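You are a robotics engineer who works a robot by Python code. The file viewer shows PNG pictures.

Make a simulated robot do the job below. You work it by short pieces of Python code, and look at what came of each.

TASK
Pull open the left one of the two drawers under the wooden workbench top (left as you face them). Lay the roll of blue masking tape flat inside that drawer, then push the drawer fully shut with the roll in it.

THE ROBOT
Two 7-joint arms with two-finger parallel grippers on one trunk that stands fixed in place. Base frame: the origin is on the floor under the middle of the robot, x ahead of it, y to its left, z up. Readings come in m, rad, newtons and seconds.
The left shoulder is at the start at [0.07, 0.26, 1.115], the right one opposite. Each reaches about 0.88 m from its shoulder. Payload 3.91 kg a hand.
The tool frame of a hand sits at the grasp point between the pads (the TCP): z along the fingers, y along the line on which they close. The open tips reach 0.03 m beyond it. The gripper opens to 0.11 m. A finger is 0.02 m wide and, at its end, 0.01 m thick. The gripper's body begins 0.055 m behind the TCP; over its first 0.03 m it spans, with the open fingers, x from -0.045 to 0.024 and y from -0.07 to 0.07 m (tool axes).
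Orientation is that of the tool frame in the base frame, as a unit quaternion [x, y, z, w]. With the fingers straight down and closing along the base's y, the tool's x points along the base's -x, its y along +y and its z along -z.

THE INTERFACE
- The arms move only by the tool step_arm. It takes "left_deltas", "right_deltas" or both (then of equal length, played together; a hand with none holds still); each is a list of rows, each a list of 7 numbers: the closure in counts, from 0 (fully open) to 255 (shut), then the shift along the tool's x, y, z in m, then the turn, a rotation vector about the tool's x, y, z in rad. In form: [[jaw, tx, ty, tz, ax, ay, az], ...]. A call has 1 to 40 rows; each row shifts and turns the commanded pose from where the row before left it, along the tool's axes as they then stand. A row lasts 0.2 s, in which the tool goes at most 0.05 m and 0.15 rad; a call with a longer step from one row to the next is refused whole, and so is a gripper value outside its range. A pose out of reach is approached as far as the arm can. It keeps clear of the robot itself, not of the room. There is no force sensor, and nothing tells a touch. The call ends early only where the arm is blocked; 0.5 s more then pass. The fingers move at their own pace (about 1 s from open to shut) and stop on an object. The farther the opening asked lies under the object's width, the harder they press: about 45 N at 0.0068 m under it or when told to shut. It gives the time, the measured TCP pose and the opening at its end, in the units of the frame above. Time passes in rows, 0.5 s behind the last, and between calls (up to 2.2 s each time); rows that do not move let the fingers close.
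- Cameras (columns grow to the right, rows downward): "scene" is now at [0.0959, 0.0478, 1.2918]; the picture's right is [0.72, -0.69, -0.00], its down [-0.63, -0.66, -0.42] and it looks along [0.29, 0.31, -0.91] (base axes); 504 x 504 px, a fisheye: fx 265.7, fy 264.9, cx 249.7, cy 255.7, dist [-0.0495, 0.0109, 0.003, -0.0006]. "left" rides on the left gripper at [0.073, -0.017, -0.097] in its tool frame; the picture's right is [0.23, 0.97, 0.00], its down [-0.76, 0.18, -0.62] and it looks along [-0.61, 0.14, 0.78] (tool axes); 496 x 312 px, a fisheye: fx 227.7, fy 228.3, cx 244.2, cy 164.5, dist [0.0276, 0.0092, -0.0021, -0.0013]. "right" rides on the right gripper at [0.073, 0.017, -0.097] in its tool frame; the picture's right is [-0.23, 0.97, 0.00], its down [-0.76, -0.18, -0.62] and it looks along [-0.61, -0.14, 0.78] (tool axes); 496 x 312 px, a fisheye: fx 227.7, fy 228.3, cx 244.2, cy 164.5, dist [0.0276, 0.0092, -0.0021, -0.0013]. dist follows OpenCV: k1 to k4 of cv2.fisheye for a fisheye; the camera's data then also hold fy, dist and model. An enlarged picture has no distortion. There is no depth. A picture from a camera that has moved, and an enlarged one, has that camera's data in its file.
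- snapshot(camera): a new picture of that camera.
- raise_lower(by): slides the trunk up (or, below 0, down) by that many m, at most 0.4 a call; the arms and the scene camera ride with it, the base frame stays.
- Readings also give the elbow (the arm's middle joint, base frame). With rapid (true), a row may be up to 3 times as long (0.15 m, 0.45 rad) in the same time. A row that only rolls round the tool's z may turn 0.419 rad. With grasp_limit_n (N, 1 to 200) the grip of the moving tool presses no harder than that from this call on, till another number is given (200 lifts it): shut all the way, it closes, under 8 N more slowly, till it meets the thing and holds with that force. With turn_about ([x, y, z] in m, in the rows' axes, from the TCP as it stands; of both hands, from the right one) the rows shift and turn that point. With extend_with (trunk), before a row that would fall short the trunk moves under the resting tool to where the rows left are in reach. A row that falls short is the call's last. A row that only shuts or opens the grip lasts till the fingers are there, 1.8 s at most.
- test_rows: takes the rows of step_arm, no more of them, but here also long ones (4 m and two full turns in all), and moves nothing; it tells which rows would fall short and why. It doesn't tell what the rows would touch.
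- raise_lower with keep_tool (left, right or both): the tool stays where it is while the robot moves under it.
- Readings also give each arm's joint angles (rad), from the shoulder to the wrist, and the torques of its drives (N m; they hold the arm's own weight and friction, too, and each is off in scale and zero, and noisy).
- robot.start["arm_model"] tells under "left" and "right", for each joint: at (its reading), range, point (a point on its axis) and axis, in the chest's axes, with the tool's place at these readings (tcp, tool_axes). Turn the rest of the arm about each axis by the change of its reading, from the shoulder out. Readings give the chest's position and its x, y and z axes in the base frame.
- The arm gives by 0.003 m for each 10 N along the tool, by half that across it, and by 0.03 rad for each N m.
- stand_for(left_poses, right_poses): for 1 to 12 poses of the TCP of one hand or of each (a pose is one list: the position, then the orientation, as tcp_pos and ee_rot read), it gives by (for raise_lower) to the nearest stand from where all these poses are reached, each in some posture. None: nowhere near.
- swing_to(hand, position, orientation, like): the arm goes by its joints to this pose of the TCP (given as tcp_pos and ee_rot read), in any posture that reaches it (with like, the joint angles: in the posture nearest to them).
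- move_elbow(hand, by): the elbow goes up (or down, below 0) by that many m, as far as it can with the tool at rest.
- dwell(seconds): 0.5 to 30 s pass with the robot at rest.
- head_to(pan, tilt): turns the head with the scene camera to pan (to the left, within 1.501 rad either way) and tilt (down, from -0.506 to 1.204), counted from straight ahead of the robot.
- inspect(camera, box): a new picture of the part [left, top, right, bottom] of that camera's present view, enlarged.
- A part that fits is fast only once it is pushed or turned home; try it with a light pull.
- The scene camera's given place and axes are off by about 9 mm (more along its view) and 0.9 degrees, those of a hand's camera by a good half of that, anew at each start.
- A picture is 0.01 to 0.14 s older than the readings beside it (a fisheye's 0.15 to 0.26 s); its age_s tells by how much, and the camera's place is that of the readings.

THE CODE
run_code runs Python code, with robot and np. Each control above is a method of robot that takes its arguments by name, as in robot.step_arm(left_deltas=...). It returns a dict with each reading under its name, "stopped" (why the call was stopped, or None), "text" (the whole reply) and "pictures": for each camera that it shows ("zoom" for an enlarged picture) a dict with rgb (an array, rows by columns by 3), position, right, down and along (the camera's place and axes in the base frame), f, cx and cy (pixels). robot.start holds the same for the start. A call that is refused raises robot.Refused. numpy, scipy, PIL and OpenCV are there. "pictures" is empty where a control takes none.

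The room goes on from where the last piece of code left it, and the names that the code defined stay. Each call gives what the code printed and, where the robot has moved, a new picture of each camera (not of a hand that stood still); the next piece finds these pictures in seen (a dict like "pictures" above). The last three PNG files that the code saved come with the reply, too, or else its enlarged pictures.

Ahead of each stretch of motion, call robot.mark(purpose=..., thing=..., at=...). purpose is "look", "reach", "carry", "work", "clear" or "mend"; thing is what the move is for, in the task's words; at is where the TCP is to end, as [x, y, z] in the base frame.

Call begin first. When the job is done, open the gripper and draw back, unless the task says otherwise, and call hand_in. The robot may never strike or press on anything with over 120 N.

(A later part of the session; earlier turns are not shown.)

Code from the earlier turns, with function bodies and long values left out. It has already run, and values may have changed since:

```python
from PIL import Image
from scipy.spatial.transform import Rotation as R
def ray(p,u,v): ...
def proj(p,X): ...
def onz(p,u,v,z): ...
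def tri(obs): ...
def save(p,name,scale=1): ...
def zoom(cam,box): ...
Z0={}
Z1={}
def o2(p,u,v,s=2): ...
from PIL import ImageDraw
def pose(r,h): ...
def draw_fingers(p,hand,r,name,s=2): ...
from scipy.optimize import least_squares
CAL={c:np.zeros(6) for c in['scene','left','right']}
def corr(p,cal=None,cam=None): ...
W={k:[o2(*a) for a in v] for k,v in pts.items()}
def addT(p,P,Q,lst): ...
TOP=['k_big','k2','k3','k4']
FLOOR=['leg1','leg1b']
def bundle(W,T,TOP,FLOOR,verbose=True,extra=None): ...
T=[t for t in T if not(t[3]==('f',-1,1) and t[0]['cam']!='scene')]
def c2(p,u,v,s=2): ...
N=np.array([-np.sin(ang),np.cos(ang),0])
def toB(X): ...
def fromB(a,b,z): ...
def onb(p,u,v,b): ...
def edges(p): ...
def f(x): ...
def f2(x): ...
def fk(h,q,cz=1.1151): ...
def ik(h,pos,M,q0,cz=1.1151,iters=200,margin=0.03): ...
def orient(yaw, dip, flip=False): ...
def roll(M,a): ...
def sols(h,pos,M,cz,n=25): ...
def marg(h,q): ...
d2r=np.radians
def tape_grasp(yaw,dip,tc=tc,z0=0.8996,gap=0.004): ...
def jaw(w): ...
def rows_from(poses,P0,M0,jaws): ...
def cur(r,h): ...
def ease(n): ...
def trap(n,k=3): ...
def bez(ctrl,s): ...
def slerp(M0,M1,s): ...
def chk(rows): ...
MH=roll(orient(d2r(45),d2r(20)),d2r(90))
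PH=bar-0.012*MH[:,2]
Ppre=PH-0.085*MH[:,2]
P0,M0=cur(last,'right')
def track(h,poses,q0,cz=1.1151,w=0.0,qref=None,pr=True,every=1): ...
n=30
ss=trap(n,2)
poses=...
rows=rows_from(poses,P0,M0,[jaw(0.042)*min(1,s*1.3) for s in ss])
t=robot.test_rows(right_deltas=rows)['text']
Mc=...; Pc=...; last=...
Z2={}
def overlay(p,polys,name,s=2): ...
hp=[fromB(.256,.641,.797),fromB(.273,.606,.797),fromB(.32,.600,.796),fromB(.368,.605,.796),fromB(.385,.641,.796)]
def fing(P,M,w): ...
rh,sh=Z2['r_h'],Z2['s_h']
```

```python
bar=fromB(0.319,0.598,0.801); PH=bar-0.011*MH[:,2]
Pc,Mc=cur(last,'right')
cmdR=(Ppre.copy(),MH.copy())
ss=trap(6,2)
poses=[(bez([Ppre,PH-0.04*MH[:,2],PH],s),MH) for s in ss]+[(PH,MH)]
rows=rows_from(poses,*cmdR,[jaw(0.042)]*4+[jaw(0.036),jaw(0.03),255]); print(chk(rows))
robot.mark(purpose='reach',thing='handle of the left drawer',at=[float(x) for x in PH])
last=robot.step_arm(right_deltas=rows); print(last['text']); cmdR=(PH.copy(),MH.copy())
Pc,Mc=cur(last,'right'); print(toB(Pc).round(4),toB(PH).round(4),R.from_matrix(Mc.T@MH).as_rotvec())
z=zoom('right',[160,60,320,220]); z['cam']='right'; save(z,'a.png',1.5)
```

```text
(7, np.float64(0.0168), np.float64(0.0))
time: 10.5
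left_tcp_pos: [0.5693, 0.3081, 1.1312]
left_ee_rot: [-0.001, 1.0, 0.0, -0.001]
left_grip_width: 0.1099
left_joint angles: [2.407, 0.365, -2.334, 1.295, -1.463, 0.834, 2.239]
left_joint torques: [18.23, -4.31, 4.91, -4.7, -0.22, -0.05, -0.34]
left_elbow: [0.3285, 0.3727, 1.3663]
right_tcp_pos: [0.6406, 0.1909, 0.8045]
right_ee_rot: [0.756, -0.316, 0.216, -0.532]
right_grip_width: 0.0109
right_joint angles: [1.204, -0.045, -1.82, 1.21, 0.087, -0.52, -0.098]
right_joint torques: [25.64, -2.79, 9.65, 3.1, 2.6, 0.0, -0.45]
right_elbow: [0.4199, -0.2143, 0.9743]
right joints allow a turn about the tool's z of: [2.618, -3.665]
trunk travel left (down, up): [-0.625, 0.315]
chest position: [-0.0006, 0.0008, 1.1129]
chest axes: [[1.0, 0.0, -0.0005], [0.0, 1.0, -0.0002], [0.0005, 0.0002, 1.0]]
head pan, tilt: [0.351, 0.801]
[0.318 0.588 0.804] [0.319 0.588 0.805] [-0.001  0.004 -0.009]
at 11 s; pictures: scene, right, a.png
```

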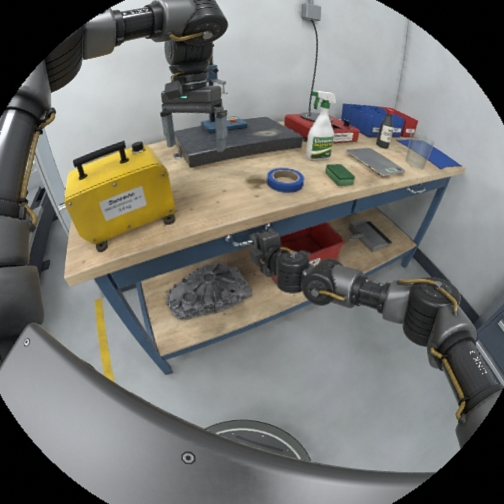

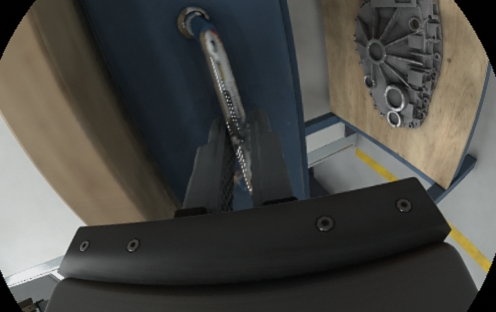

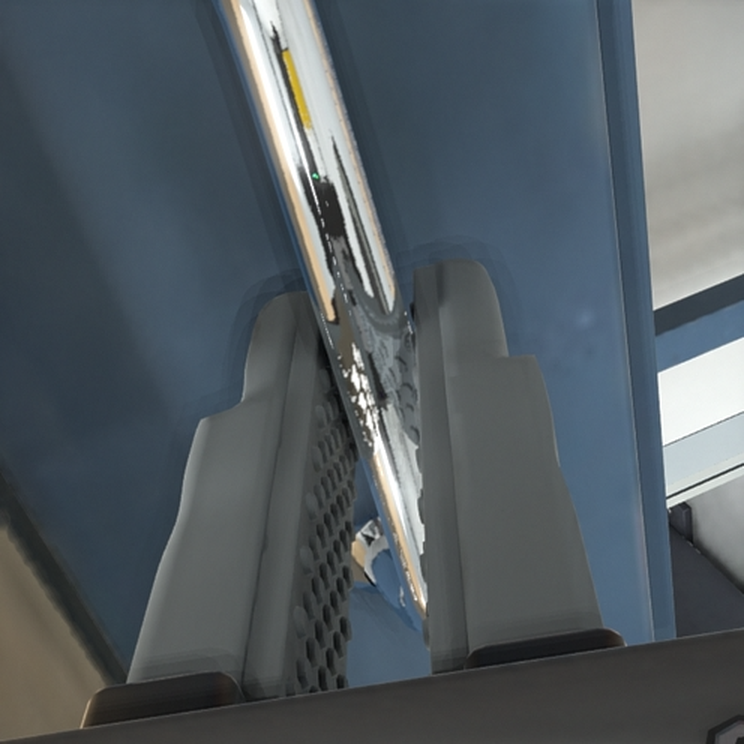

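```python
def pull_to(d,n,k=3):
    global cmdR,last
    Pa=cmdR[0]; Pb=PH-d*N
    poses=[(Pa+(Pb-Pa)*s,MH) for s in trap(n,k)]
    rows=rows_from(poses,*cmdR,[255]*n)
    t=robot.test_rows(right_deltas=rows)['text']
    if 'every row' not in t: print(t); return
    last=robot.step_arm(right_deltas=rows); cmdR=(Pb,MH.copy())
    Pc,Mc=cur(last,'right'); print(last['stopped'],'at',toB(Pc).round(4),'aim',toB(Pb).round(4),R.from_matrix(Mc.T@MH).as_rotvec(),last['right_grip_width'],last['right_joint angles'],last['right_joint torques'],last['chest position'])
robot.mark(purpose='work',thing='left drawer',at=[float(x) for x in PH-0.22*N])
pull_to(0.22,12)
Z3={}
Z3['s']=zoom('scene',[110,150,390,430]); Z3['s']['cam']='scene'; save(Z3['s'],'a.png',2)
```

```text
None at [0.317 0.367 0.804] aim [0.319 0.368 0.805] [ 0.01   0.003 -0.011] 0.0109 [1.141, 0.389, -2.047, 2.039, 0.616, -0.864, -0.562] [23.61, 3.15, 11.31, 4.53, 3.31, 0.56, -0.47] [0.0007, 0.0009, 1.1147]
at 13 s; pictures: scene, right, a.png
```

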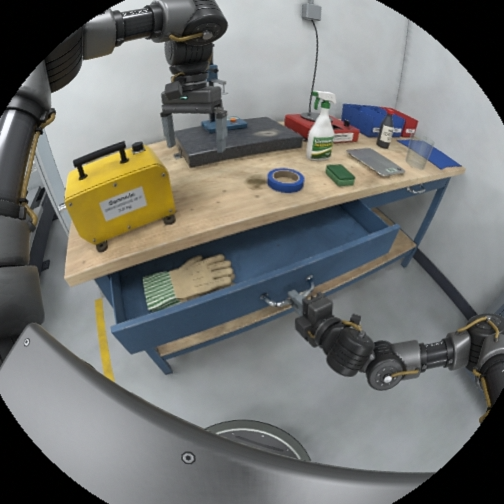

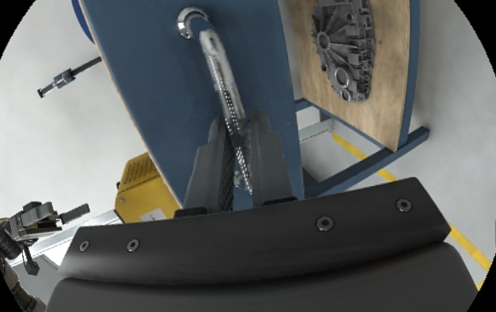

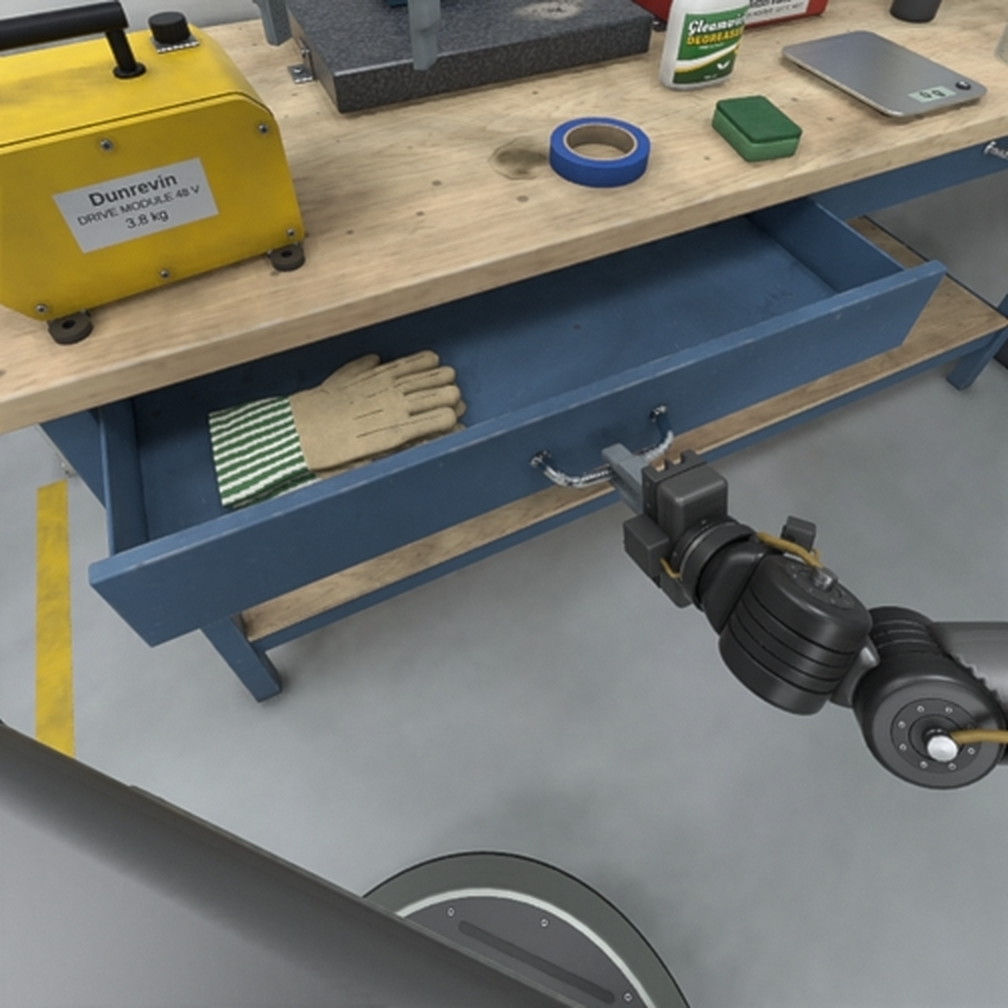

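```python
Z3['r']=zoom('scene',[300,180,410,290]); Z3['r']['cam']='scene'; save(Z3['r'],'a.png',2)
Z3['l']=zoom('scene',[95,245,215,365]); Z3['l']['cam']='scene'; save(Z3['l'],'b.png',2)
Z3['lc']=robot.snapshot(camera='left')['pictures']['left']; Z3['lc']['cam']='left'; save(Z3['lc'],'c.png',2)
```

```text
at 13 s; pictures: a.png, b.png, c.png
```

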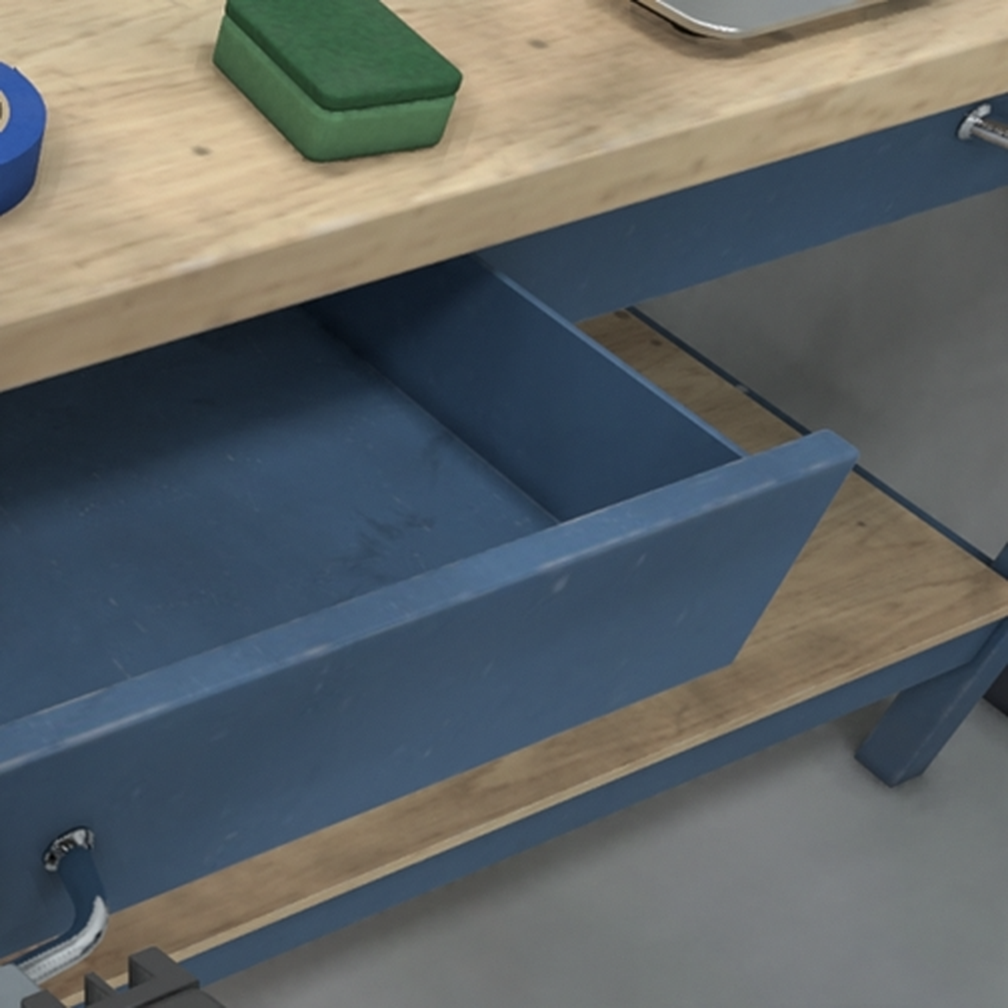

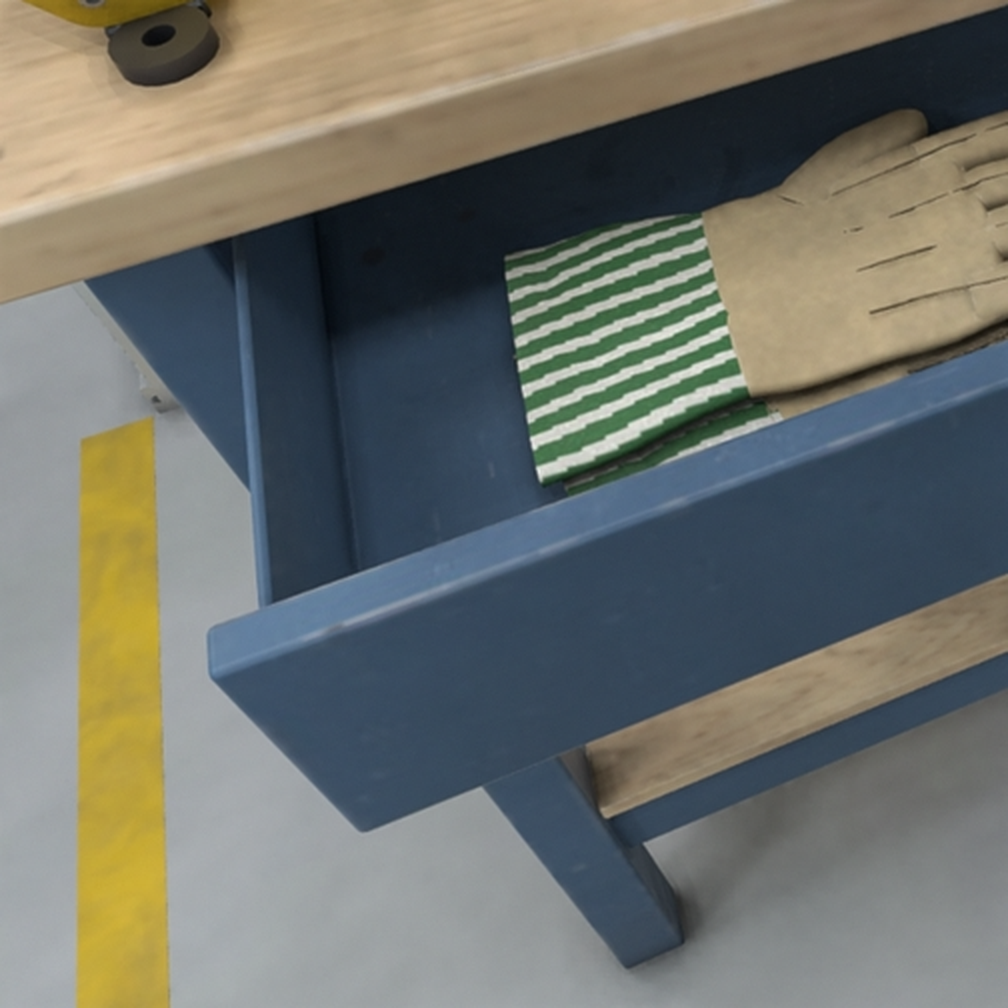

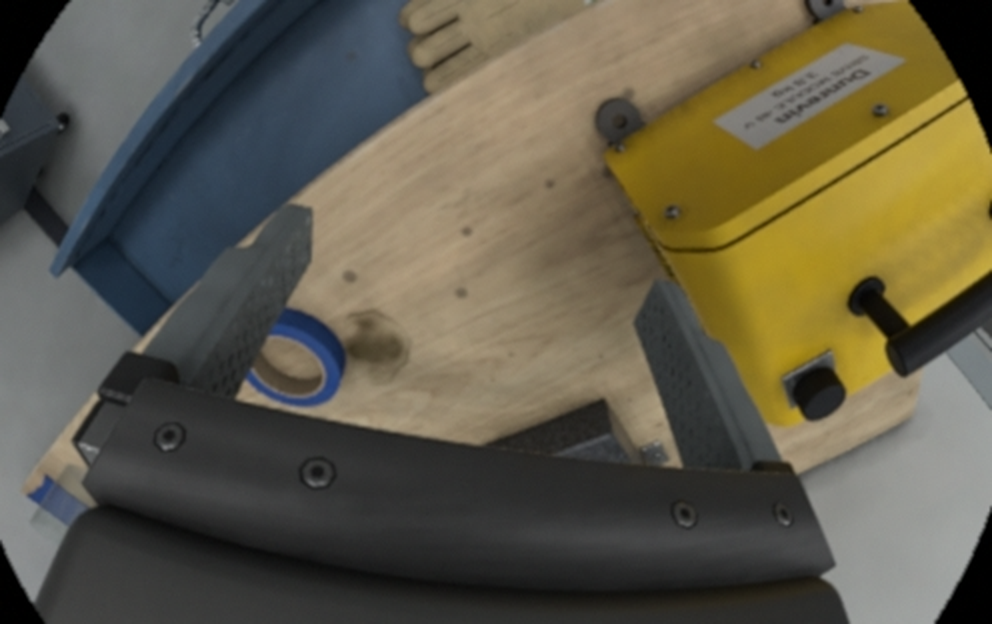

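```python
zr,zl=Z3['r'],Z3['l']; bface=0.639-0.221
for nm,p,u,v in[('TLfront',zl,212,680),('BLfront',zl,363,831),('TRfront',zr,858,455),('BRfront',zr,733,662)]:
    print(nm,toB(onb(*c2(p,u,v),bface)).round(4))
for nm,p,u,v in[('TLback',zl,211,629),('TRback',zr,826,430)]:
    print(nm,toB(onz(*c2(p,u,v),0.859)).round(4))
for z in(0.85,0.84,0.83):
    print('wall top',z,[toB(onz(*c2(p,u,v),z)).round(4) for p,u,v in[(zl,272,600),(zl,246,240),(zr,738,458),(zr,500,280)]])
for z in(0.745,0.75,0.755,0.76,0.765,0.77):
    print('floor',z,[toB(onz(*c2(p,u,v),z)).round(4) for p,u,v in[(zl,358,570),(zl,330,330),(zr,560,522),(zr,380,372)]])
Z3['lz']=zoom('left',[15,0,215,170]); Z3['lz']['cam']='left'; 
im=Z3['lz']['rgb'].astype(float); save(np.clip(im*1.8,0,255).astype(np.uint8),'c.png',2)
print('glove tips',[toB(onz(*c2(Z3['s'],u,v),0.77)).round(3) for u,v in[(466,405),(438,355),(210,412),(222,505)]])
```

```text
TLfront [-0.097  0.418  0.863]
BLfront [-0.096  0.418  0.751]
TRfront [0.723 0.418 0.862]
BRfront [0.724 0.418 0.75 ]
TLback [-0.098  0.437  0.859]
TRback [0.729 0.436 0.859]
wall top 0.85 [array([-0.084,  0.446,  0.85 ]), array([-0.084,  0.596,  0.85 ]), array([0.696, 0.445, 0.85 ]), array([0.697, 0.576, 0.85 ])]
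wall top 0.84 [array([-0.088,  0.453,  0.84 ]), array([-0.087,  0.606,  0.84 ]), array([0.71 , 0.452, 0.84 ]), array([0.711, 0.586, 0.84 ])]
wall top 0.83 [array([-0.091,  0.46 ,  0.83 ]), array([-0.09 ,  0.617,  0.83 ]), array([0.723, 0.459, 0.83 ]), array([0.724, 0.597, 0.83 ])]
floor 0.745 [array([-0.09 ,  0.521,  0.745]), array([-0.09 ,  0.64 ,  0.745]), array([0.727, 0.52 , 0.745]), array([0.728, 0.644, 0.745])]
floor 0.75 [array([-0.089,  0.518,  0.75 ]), array([-0.089,  0.636,  0.75 ]), array([0.722, 0.516, 0.75 ]), array([0.722, 0.64 , 0.75 ])]
floor 0.755 [array([-0.087,  0.514,  0.755]), array([-0.087,  0.631,  0.755]), array([0.716, 0.513, 0.755]), array([0.716, 0.635, 0.755])]
floor 0.76 [array([-0.086,  0.51 ,  0.76 ]), array([-0.086,  0.626,  0.76 ]), array([0.71 , 0.509, 0.76 ]), array([0.71, 0.63, 0.76])]
floor 0.765 [array([-0.085,  0.507,  0.765]), array([-0.085,  0.622,  0.765]), array([0.704, 0.506, 0.765]), array([0.704, 0.626, 0.765])]
floor 0.77 [array([-0.083,  0.503,  0.77 ]), array([-0.083,  0.617,  0.77 ]), array([0.698, 0.502, 0.77 ]), array([0.699, 0.621, 0.77 ])]
glove tips [array([0.225, 0.53 , 0.77 ]), array([0.225, 0.608, 0.77 ]), array([-0.014,  0.629,  0.77 ]), array([-0.02 ,  0.514,  0.77 ])]
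at 13 s; pictures: c.png
```

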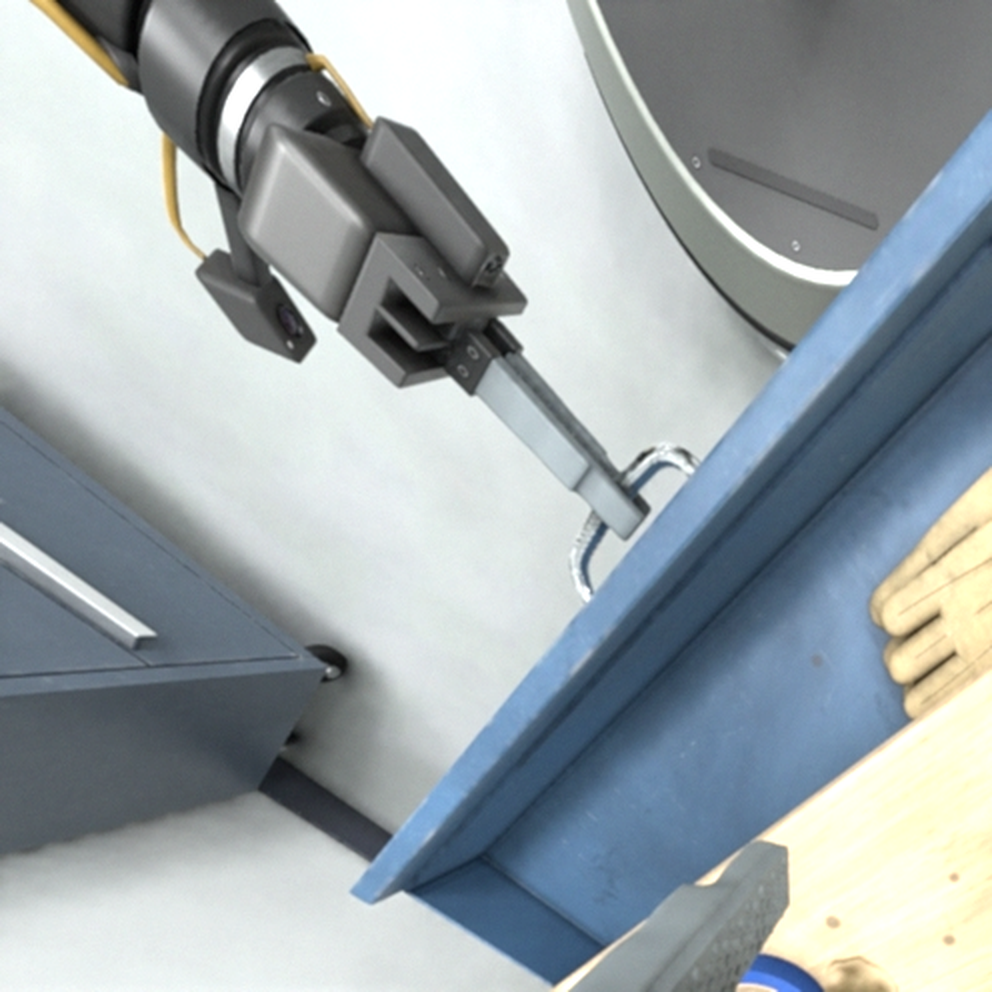

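```python
lz=Z3['lz']
for z in(0.745,0.75,0.755,0.76,0.765,0.77):
    print('floor',z,[toB(onz(*c2(lz,u,v),z)).round(4) for u,v in[(485,856),(600,945),(800,530),(985,342),(818,660)]])
for z in(0.86,0.85,0.84,0.83):
    print('top',z,[toB(onz(*c2(lz,u,v),z)).round(4) for u,v in[(352,890),(372,904),(412,892),(550,980),(800,345),(820,380)]])
print(toB(tri([c2(lz,606,862),c2(zr,392,538)])[0]),tri([c2(lz,606,862),c2(zr,392,538)])[1])
zz=zoom('scene',[195,240,275,320]); zz['cam']='scene'; Z3['g']=zz
save(np.clip(zz['rgb']*1.5,0,255).astype(np.uint8),'a.png',2)
zz=zoom('left',[160,0,240,60]); zz['cam']='left'; Z3['lg']=zz
save(np.clip(zz['rgb']*1.5,0,255).astype(np.uint8),'b.png',2)
```

```text
floor 0.745 [array([0.725, 0.449, 0.745]), array([0.733, 0.587, 0.745]), array([0.234, 0.447, 0.745]), array([0.072, 0.448, 0.745]), array([0.28 , 0.514, 0.745])]
floor 0.75 [array([0.719, 0.45 , 0.75 ]), array([0.727, 0.586, 0.75 ]), array([0.233, 0.448, 0.75 ]), array([0.072, 0.449, 0.75 ]), array([0.279, 0.514, 0.75 ])]
floor 0.755 [array([0.713, 0.452, 0.755]), array([0.72 , 0.586, 0.755]), array([0.232, 0.45 , 0.755]), array([0.073, 0.45 , 0.755]), array([0.278, 0.515, 0.755])]
floor 0.76 [array([0.707, 0.453, 0.76 ]), array([0.714, 0.586, 0.76 ]), array([0.232, 0.451, 0.76 ]), array([0.074, 0.451, 0.76 ]), array([0.276, 0.515, 0.76 ])]
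floor 0.765 [array([0.701, 0.454, 0.765]), array([0.708, 0.585, 0.765]), array([0.231, 0.452, 0.765]), array([0.075, 0.452, 0.765]), array([0.275, 0.515, 0.765])]
floor 0.77 [array([0.695, 0.455, 0.77 ]), array([0.702, 0.585, 0.77 ]), array([0.23 , 0.453, 0.77 ]), array([0.075, 0.454, 0.77 ]), array([0.273, 0.516, 0.77 ])]
top 0.86 [array([0.722, 0.428, 0.86 ]), array([0.725, 0.444, 0.86 ]), array([0.679, 0.458, 0.86 ]), array([0.678, 0.578, 0.86 ]), array([0.166, 0.428, 0.86 ]), array([0.165, 0.441, 0.86 ])]
top 0.85 [array([0.738, 0.425, 0.85 ]), array([0.741, 0.441, 0.85 ]), array([0.694, 0.455, 0.85 ]), array([0.693, 0.578, 0.85 ]), array([0.166, 0.424, 0.85 ]), array([0.165, 0.437, 0.85 ])]
top 0.84 [array([0.754, 0.421, 0.84 ]), array([0.756, 0.437, 0.84 ]), array([0.708, 0.452, 0.84 ]), array([0.708, 0.579, 0.84 ]), array([0.167, 0.42 , 0.84 ]), array([0.166, 0.434, 0.84 ])]
top 0.83 [array([0.77 , 0.418, 0.83 ]), array([0.772, 0.434, 0.83 ]), array([0.723, 0.449, 0.83 ]), array([0.722, 0.579, 0.83 ]), array([0.167, 0.417, 0.83 ]), array([0.167, 0.431, 0.83 ])]
[0.616 0.525 0.762] [0.0114, 0.0114]
at 13 s; pictures: a.png, b.png
```

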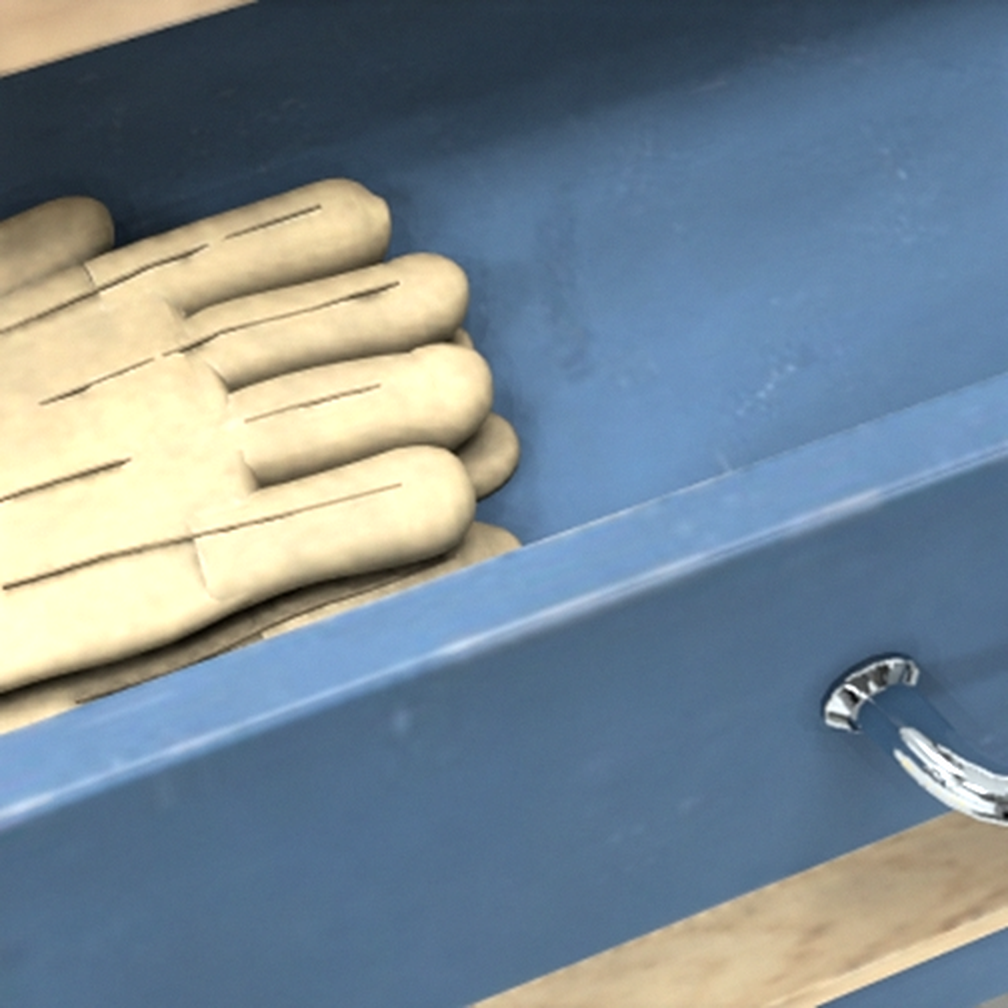

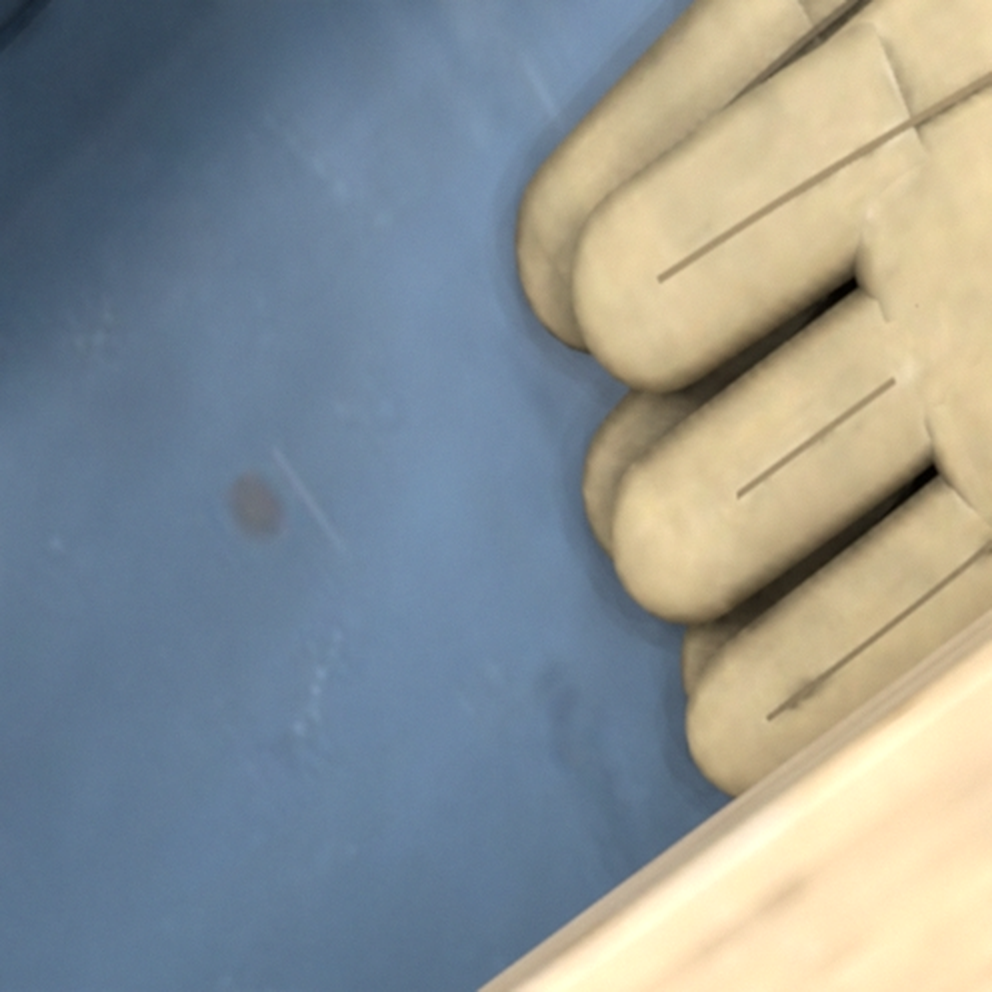

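```python
sg,lg=Z3['g'],Z3['lg']
W['fl1']=[o2(sg,772,378),o2(lg,317,688)]
W['fl2']=[o2(sg,722,455),o2(lg,345,550)]
W['gl1']=[o2(sg,401,485),o2(lg,659,280)]
W['gl2']=[o2(sg,380,385),o2(lg,738,496)]
W['gl3']=[o2(sg,398,284),o2(lg,768,718)]
W['gl4']=[o2(sg,246,421),o2(lg,894,381)]
W['TRf']=[o2(zr,858,455),o2(lz,352,890)]
W['TRb']=[o2(zr,826,430),o2(lz,372,904)]
for k in['fl1','fl2','gl1','gl2','gl3','gl4','TRf','TRb']:
    Y,e=tri([(corr(p),u,v) for p,u,v in W[k]]); print(k,toB(Y).round(4),e)
W['hbaseL']=[o2(Z1['handle'],300,525),(Z0['r_handle'],237,294),o2(rh,549,853),o2(sh,149,345)]
W['hbaseR']=[o2(Z1['handle'],759,389),o2(rh,397,207),o2(sh,536,229)]
W['hmid']=[o2(Z1['handle'],607,557),o2(rh,562,650),o2(sh,412,368)]
cal,g,X=bundle(W,T,TOP,FLOOR,verbose=False); print(cal,g.round(4))
for k in X: print(k,toB(X[k]).round(4))
```

```text
fl1 [0.292 0.54  0.746] [0.0001, 0.0001]
fl2 [0.273 0.527 0.742] [0.0003, 0.0003]
gl1 [0.198 0.528 0.769] [0.0008, 0.0008]
gl2 [0.205 0.558 0.767] [0.0009, 0.0009]
gl3 [0.22  0.587 0.764] [0.0009, 0.0009]
gl4 [0.174 0.559 0.769] [0.0007, 0.0007]
TRf [0.737 0.425 0.851] [0.0007, 0.0007]
TRb [0.738 0.441 0.852] [0.0004, 0.0004]
{'scene': array([ 0.   ,  0.008, -0.   , -0.006,  0.004, -0.004]), 'left': array([ 0.002, -0.002,  0.001, -0.009, -0.005, -0.002]), 'right': array([ 0.001,  0.004,  0.007,  0.001,  0.012, -0.003])} [ 0.023  0.046  0.025 -0.066  0.01   0.056  0.028  0.902]
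k_big [0.354 0.668 0.903]
k2 [0.282 0.734 0.903]
k3 [0.246 0.687 0.902]
k4 [0.171 0.686 0.902]
screw_lo [0.115 0.677 0.925]
screw_hi [0.114 0.677 1.03 ]
foot [0.105 0.664 0.912]
bracket [0.207 1.052 0.914]
granite [0.226 0.918 0.91 ]
hub [0.233 0.898 0.349]
hbaseL [0.257 0.64  0.805]
screw_mid [-0.002  0.666  0.922]
foot2 [-0.085  0.646  0.91 ]
lab1 [0.058 0.673 0.965]
lab2 [0.059 0.672 1.02 ]
leg1 [-0.151  0.649  0.   ]
leg1b [-0.11   0.649  0.   ]
shelfc [-0.11   0.652  0.235]
drwc [-0.097  0.642  0.746]
A1 [0.683 0.766 0.328]
A2 [0.776 0.77  0.366]
A3 [0.68  0.765 0.376]
fl1 [0.292 0.54  0.749]
fl2 [0.274 0.527 0.745]
gl1 [0.199 0.529 0.772]
gl2 [0.206 0.558 0.77 ]
gl3 [0.221 0.587 0.767]
gl4 [0.175 0.559 0.772]
TRf [0.737 0.425 0.855]
TRb [0.737 0.441 0.856]
hbaseR [0.383 0.64  0.801]
hmid [0.318 0.596 0.802]
at 13 s; pictures: none, as the robot has not moved
```

```python
CAL.update(cal); zt=g[7]
def pull_to(d,n,k=3,**kw):
    global cmdR,last
    Pa=cmdR[0]; Pb=PH-d*N
    poses=[(Pa+(Pb-Pa)*s,MH) for s in trap(n,k)]
    rows=rows_from(poses,*cmdR,[255]*n)
    t=robot.test_rows(right_deltas=rows)['text']
    if 'every row' not in t: print(t); return
    last=robot.step_arm(right_deltas=rows,**kw); cmdR=(Pb,MH.copy())
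    Pc,Mc=cur(last,'right'); print(last['stopped'],'at',toB(Pc).round(4),'aim',toB(Pb).round(4),R.from_matrix(Mc.T@MH).as_rotvec(),last['right_grip_width'],last['right_joint angles'],last['right_joint torques'],last['chest position'])
robot.mark(purpose='work',thing='left drawer',at=[float(x) for x in PH-0.29*N])
pull_to(0.29,6,2,grasp_limit_n=30)
Z4={}
Z4['s']=zoom('scene',[110,150,410,450]); Z4['s']['cam']='scene'; save(Z4['s'],'a.png',2)
```

```text
None at [0.317 0.297 0.803] aim [0.319 0.298 0.805] [ 0.01   0.001 -0.01 ] 0.0113 [1.019, 0.515, -2.089, 2.234, 0.871, -0.841, -0.908] [18.73, 3.2, 8.81, 7.18, 2.51, 1.26, -0.43] [0.0006, 0.0009, 1.1144]
at 15 s; pictures: scene, right, a.png
```

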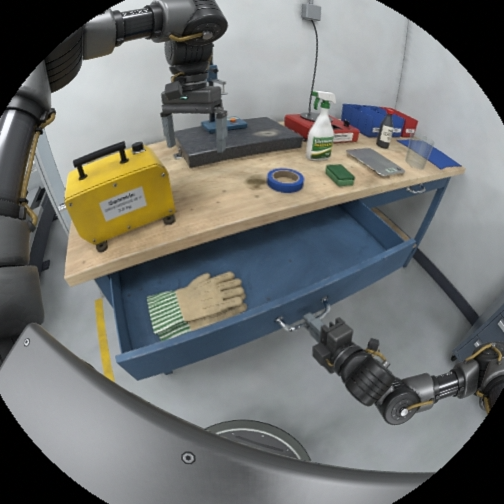

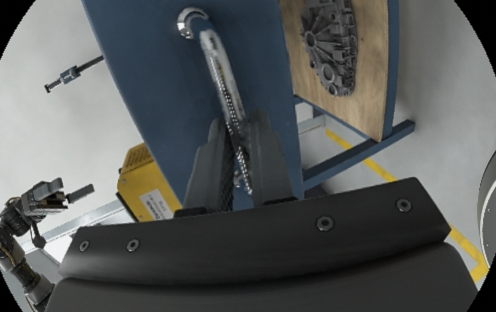

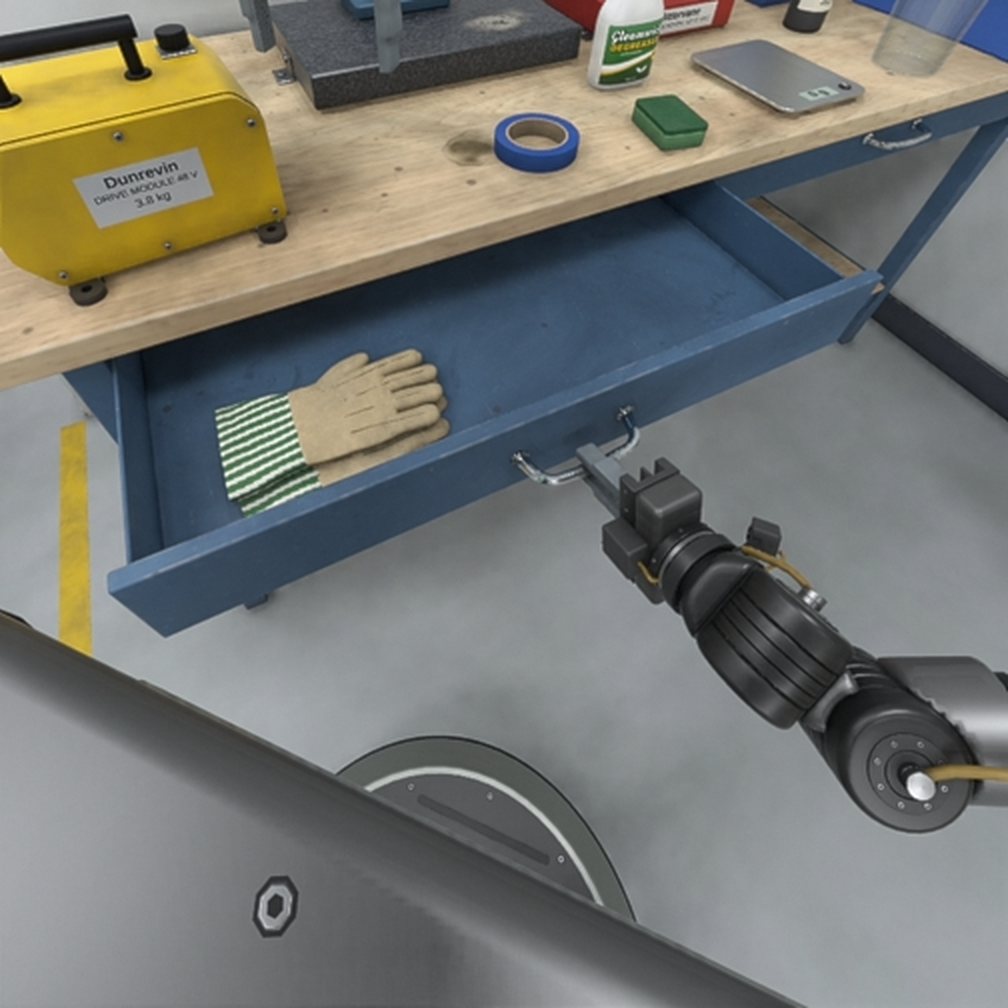

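```python
s_=least_squares(f,[.8,.15,.05,.038,.024]); print(s_.x.round(4),np.std(s_.fun)); tape=s_.x
s2=least_squares(f2,[.8,.15,.05,.024]); print(s2.x.round(4),np.std(s2.fun),zt)
tc=np.array([tape[0],tape[1],0]); rm=(tape[2]+tape[3])/2
def tape_grasp(yaw,dip,tc,z0,gap=0.004):
    M=orient(yaw,dip,flip=True); hd=np.array([np.cos(yaw),np.sin(yaw),0])
    P=tc*[1,1,0]+rm*M[:,1]-0.010*hd; P[2]=z0+gap+0.03*np.sin(dip)+0.01*np.cos(dip)
    return P,M
DIP=d2r(55)
PG,MG=tape_grasp(d2r(-10),DIP,tc,zt); print(PG,toB(PG))
PL0,ML0=cur(last,'left')
Ppl=PG-0.07*MG[:,2]
n=12; ss=trap(n,3)
app=[(bez([PL0,PL0+[0.10,-0.05,-0.02],Ppl-0.06*MG[:,2],Ppl],s),slerp(ML0,MG,s)) for s in ss]
MP=orient(d2r(-25),DIP,flip=True); PP=fromB(0.42,0.50,PG[2]-0.155)
rest=[(PG,MG),(PG+[0,0,.04],MG),(PP+[0,0,.19],MP),(PP+[0,0,.1],MP),(PP,MP)]
qs=track('left',app+rest,last['left_joint angles'],w=0.15)
rows=rows_from(app+rest,PL0,ML0,[jaw(.05)]*(n+5)); print(chk(rows[:n]))
print(robot.test_rows(left_deltas=rows)['text'])
for q in qs[::2]+qs[-1:]: print([toB(p).round(2) for p in fk('left',q)[2][3:6]])
```

```text
[0.826 0.166 0.056 0.038 0.024] 0.000493055378632407
[0.827 0.164 0.057 0.023] 0.0009658443353975487 0.9025489193304724
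[0.824 0.214 0.937] [0.432 0.734 0.937]
1 [0.195 0.625 1.129] [ 2.393  0.353 -2.34   1.276 -1.428  0.828  2.251] 0.0001 [0.332 0.37  1.366]
2 [0.216 0.632 1.124] [ 2.365  0.332 -2.334  1.236 -1.381  0.803  2.266] 0.0 [0.341 0.362 1.361]
3 [0.245 0.642 1.114] [ 2.318  0.307 -2.314  1.181 -1.32   0.752  2.285] 0.0 [0.354 0.353 1.35 ]
4 [0.272 0.652 1.102] [ 2.267  0.288 -2.287  1.132 -1.264  0.692  2.298] 0.0 [0.366 0.345 1.337]
5 [0.298 0.662 1.089] [ 2.215  0.275 -2.257  1.091 -1.211  0.623  2.305] 0.0 [0.378 0.34  1.322]
6 [0.321 0.672 1.074] [ 2.163  0.268 -2.224  1.057 -1.161  0.547  2.306] 0.0 [0.389 0.336 1.307]
7 [0.342 0.681 1.058] [ 2.11   0.265 -2.189  1.032 -1.11   0.467  2.302] 0.0 [0.398 0.335 1.291]
8 [0.36  0.689 1.042] [ 2.059  0.268 -2.154  1.016 -1.059  0.383  2.292] 0.0 [0.406 0.335 1.274]
9 [0.376 0.697 1.025] [ 2.008  0.277 -2.118  1.01  -1.006  0.297  2.276] 0.0 [0.413 0.338 1.258]
10 [0.389 0.704 1.009] [ 1.96   0.292 -2.083  1.016 -0.951  0.21   2.256] 0.0 [0.418 0.343 1.242]
11 [0.396 0.709 0.999] [ 1.925  0.307 -2.051  1.023 -0.919  0.148  2.234] 0.0 [0.421 0.348 1.23 ]
12 [0.399 0.711 0.994] [ 1.904  0.317 -2.021  1.026 -0.912  0.11   2.213] 0.0 [0.422 0.351 1.223]
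13 [0.432 0.734 0.937] [ 1.752  0.18  -2.059  0.693 -0.828  0.2    2.1  ] 0.0 [0.443 0.301 1.169]
14 [0.432 0.734 0.977] [ 1.806  0.164 -2.039  0.652 -0.895  0.242  2.068] 0.0001 [0.441 0.294 1.19 ]
15 [0.42  0.5   0.972] [ 1.874  0.284 -1.794  1.602 -1.04  -0.19   2.46 ] 0.0 [0.427 0.337 1.22 ]
16 [0.42  0.5   0.882] [ 1.713  0.283 -1.85   1.591 -0.926 -0.333  2.398] 0.0 [0.439 0.337 1.159]
17 [0.42  0.5   0.782] [ 1.525  0.266 -1.909  1.495 -0.76  -0.439  2.26 ] 0.0 [0.442 0.331 1.088]
(12, np.float64(0.0326), np.float64(0.0637))
every row is in reach
[array([-0.03,  0.5 ,  1.37]), array([0.2 , 0.57, 1.37]), array([0.19, 0.62, 1.32])]
[array([0.  , 0.5 , 1.35]), array([0.22, 0.57, 1.36]), array([0.23, 0.63, 1.3 ])]
[array([0.03, 0.51, 1.32]), array([0.25, 0.58, 1.33]), array([0.26, 0.63, 1.27])]
[array([0.04, 0.52, 1.29]), array([0.27, 0.59, 1.29]), array([0.29, 0.64, 1.24])]
[array([0.05, 0.53, 1.26]), array([0.28, 0.6 , 1.25]), array([0.3 , 0.64, 1.19])]
[array([0.05, 0.54, 1.23]), array([0.27, 0.61, 1.22]), array([0.31, 0.65, 1.16])]
[array([0.1 , 0.53, 1.17]), array([0.31, 0.63, 1.15]), array([0.34, 0.67, 1.09])]
[array([0.06, 0.54, 1.22]), array([0.28, 0.46, 1.2 ]), array([0.32, 0.46, 1.13])]
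[array([0.08, 0.55, 1.09]), array([0.29, 0.48, 1.01]), array([0.32, 0.46, 0.94])]
[array([0.08, 0.55, 1.09]), array([0.29, 0.48, 1.01]), array([0.32, 0.46, 0.94])]
at 15 s; pictures: scene
```

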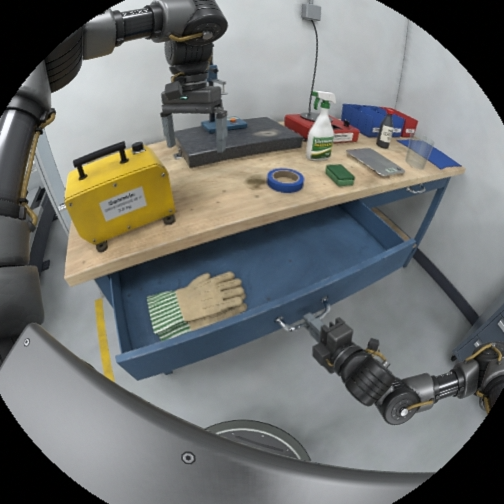

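```python
rows=rows_from(app,PL0,ML0,[jaw(.048)*min(1,1.3*s) for s in ss])
robot.mark(purpose='reach',thing='roll of blue masking tape',at=[float(x) for x in PG])
last=robot.step_arm(left_deltas=rows); print(last['text']); cmdL=(Ppl.copy(),MG.copy())
Pc,Mc=cur(last,'left'); print(Pc,Ppl,R.from_matrix(Mc.T@MG).as_rotvec(),toB(np.array(last['left_elbow'])))
Z5={}
Z5['l']=zoom('left',[110,0,350,220]); Z5['l']['cam']='left'
Z5['s']=zoom('scene',[225,115,325,215]); Z5['s']['cam']='scene'
def ring(c,r_,z): return [np.array([c[0]+r_*np.cos(t),c[1]+r_*np.sin(t),z]) for t in np.linspace(0,2*np.pi,60)]
def rings(c,z): return [((255,0,0),ring(c,tape[2],z)),((255,0,0),ring(c,tape[2],z+tape[4])),((255,0,0),ring(c,tape[3],z+tape[4]))]
for k,nm in(('l','a.png'),('s','b.png')): overlay(Z5[k],rings(tc,zt)+fing(Pc,Mc,last['left_grip_width']),nm)
```

```text
time: 18.5
left_tcp_pos: [0.785, 0.2179, 0.994]
left_ee_rot: [0.084, 0.95, -0.026, 0.301]
left_grip_width: 0.0479
left_joint angles: [1.948, 0.298, -2.142, 1.058, -0.829, 0.162, 2.293]
left_joint torques: [23.28, -1.6, 6.16, -3.85, 0.7, -0.31, -0.27]
left_elbow: [0.4194, 0.3451, 1.2354]
right_tcp_pos: [0.4344, -0.0142, 0.8034]
right_ee_rot: [0.758, -0.319, 0.215, -0.527]
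right_grip_width: 0.0114
right_joint angles: [1.018, 0.515, -2.089, 2.232, 0.873, -0.841, -0.908]
right_joint torques: [19.33, 2.98, 8.97, 6.46, 2.35, 1.24, -0.45]
right_elbow: [0.3529, -0.4228, 0.922]
left joints allow a turn about the tool's z of: [5.585, -5.76]
trunk travel left (down, up): [-0.625, 0.315]
chest position: [-0.0003, 0.0009, 1.1158]
chest axes: [[1.0, 0.0, -0.0006], [0.0, 1.0, -0.0005], [0.0006, 0.0005, 1.0]]
head pan, tilt: [0.351, 0.801]
[0.785 0.218 0.994] [0.785 0.221 0.994] [ 0.     0.003 -0.002] [0.053 0.541 1.235]
at 19 s; pictures: scene, left, a.png, b.png
```

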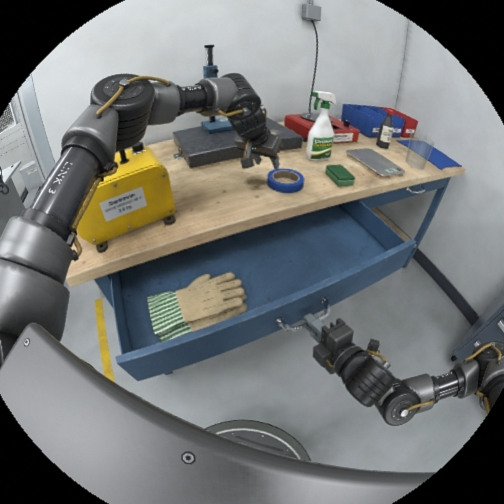

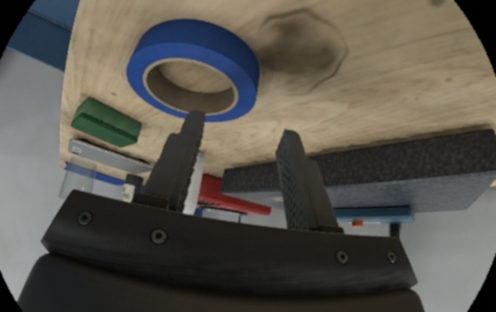

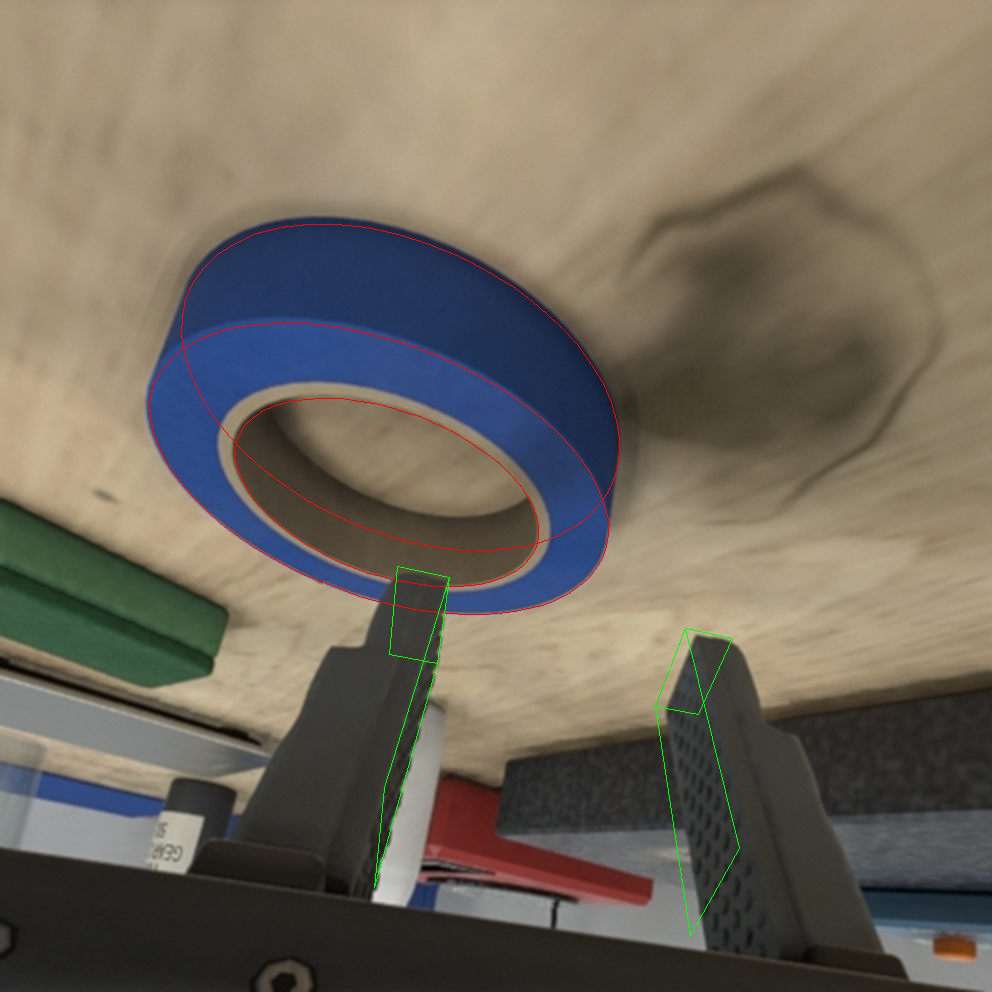

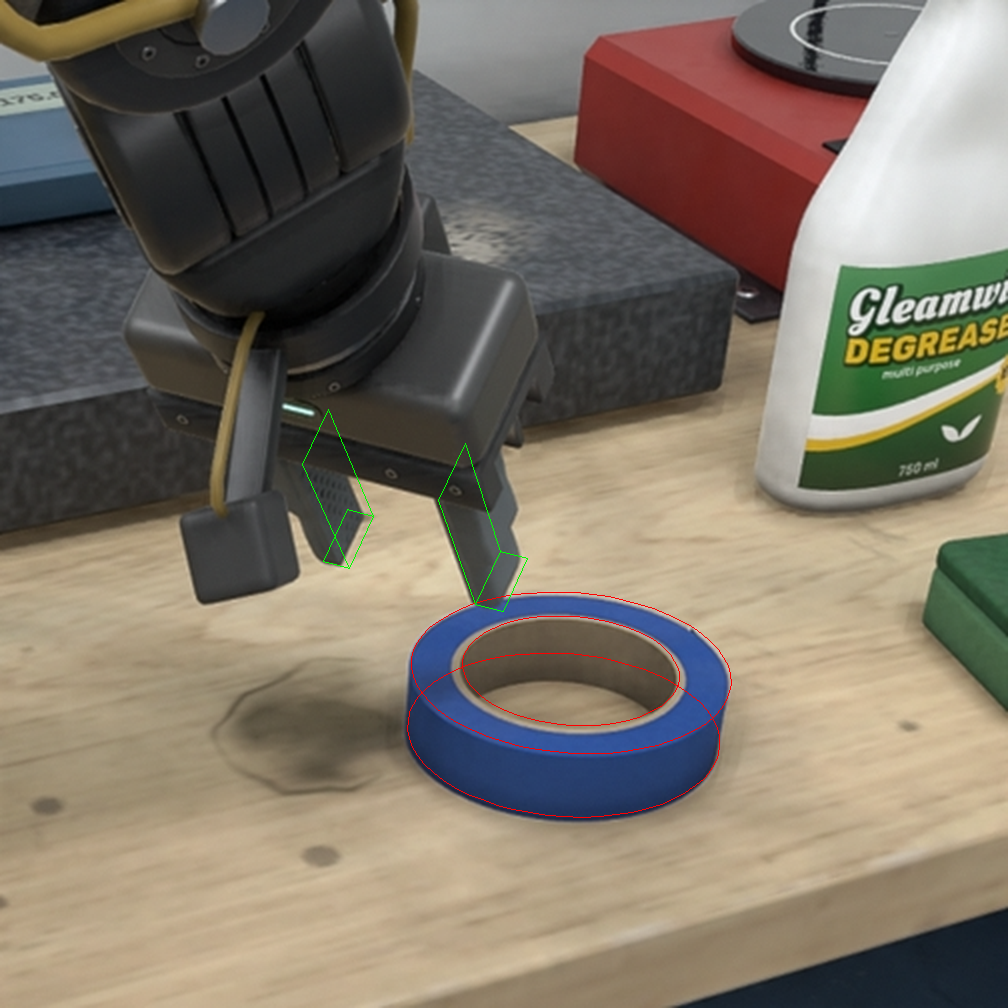

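```python
PG2=PG+np.array([-0.001,0.001,-0.0005])
ss=trap(6,2)
poses=[(Ppl+(PG2-Ppl)*s,MG) for s in ss]+[(PG2,MG)]
rows=rows_from(poses,*cmdL,[jaw(.048)]*5+[jaw(.04),255]); print(chk(rows))
robot.mark(purpose='reach',thing='roll of blue masking tape',at=[float(x) for x in PG2])
last=robot.step_arm(left_deltas=rows,grasp_limit_n=35); print(last['text']); cmdL=(PG2.copy(),MG.copy())
Pc,Mc=cur(last,'left'); print(Pc,PG2,R.from_matrix(Mc.T@MG).as_rotvec(),toB(np.array(last['left_elbow'])))
Pg_meas,Mg_meas=Pc.copy(),Mc.copy()
Z6={}
Z6['l']=zoom('left',[70,30,330,250]); Z6['l']['cam']='left'
Z6['s']=zoom('scene',[235,125,325,215]); Z6['s']['cam']='scene'
for k,nm in(('l','a.png'),('s','b.png')): overlay(Z6[k],rings(tc,zt)+fing(Pc,Mc,last['left_grip_width']),nm)
```

```text
(7, np.float64(0.014), np.float64(0.0))
time: 21.8
left_tcp_pos: [0.8232, 0.2126, 0.9369]
left_ee_rot: [0.085, 0.95, -0.026, 0.3]
left_grip_width: 0.0196
left_joint angles: [1.787, 0.18, -2.171, 0.756, -0.756, 0.239, 2.199]
left_joint torques: [25.25, -1.24, 4.62, -3.8, 0.9, -0.4, -0.2]
left_elbow: [0.443, 0.3033, 1.178]
right_tcp_pos: [0.4343, -0.0143, 0.8034]
right_ee_rot: [0.758, -0.319, 0.215, -0.527]
right_grip_width: 0.0114
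right_joint angles: [1.016, 0.515, -2.089, 2.232, 0.874, -0.841, -0.909]
right_joint torques: [18.64, 2.95, 9.35, 6.4, 2.53, 1.17, -0.45]
right_elbow: [0.3529, -0.4228, 0.922]
left joints allow a turn about the tool's z of: [5.411, -5.585]
trunk travel left (down, up): [-0.625, 0.315]
chest position: [-0.0002, 0.0009, 1.1158]
chest axes: [[1.0, 0.0, -0.0008], [0.0, 1.0, -0.0005], [0.0008, 0.0005, 1.0]]
head pan, tilt: [0.351, 0.801]
[0.823 0.213 0.937] [0.823 0.215 0.936] [-0.001  0.001 -0.004] [0.099 0.528 1.178]
at 22 s; pictures: scene, left, a.png, b.png
```

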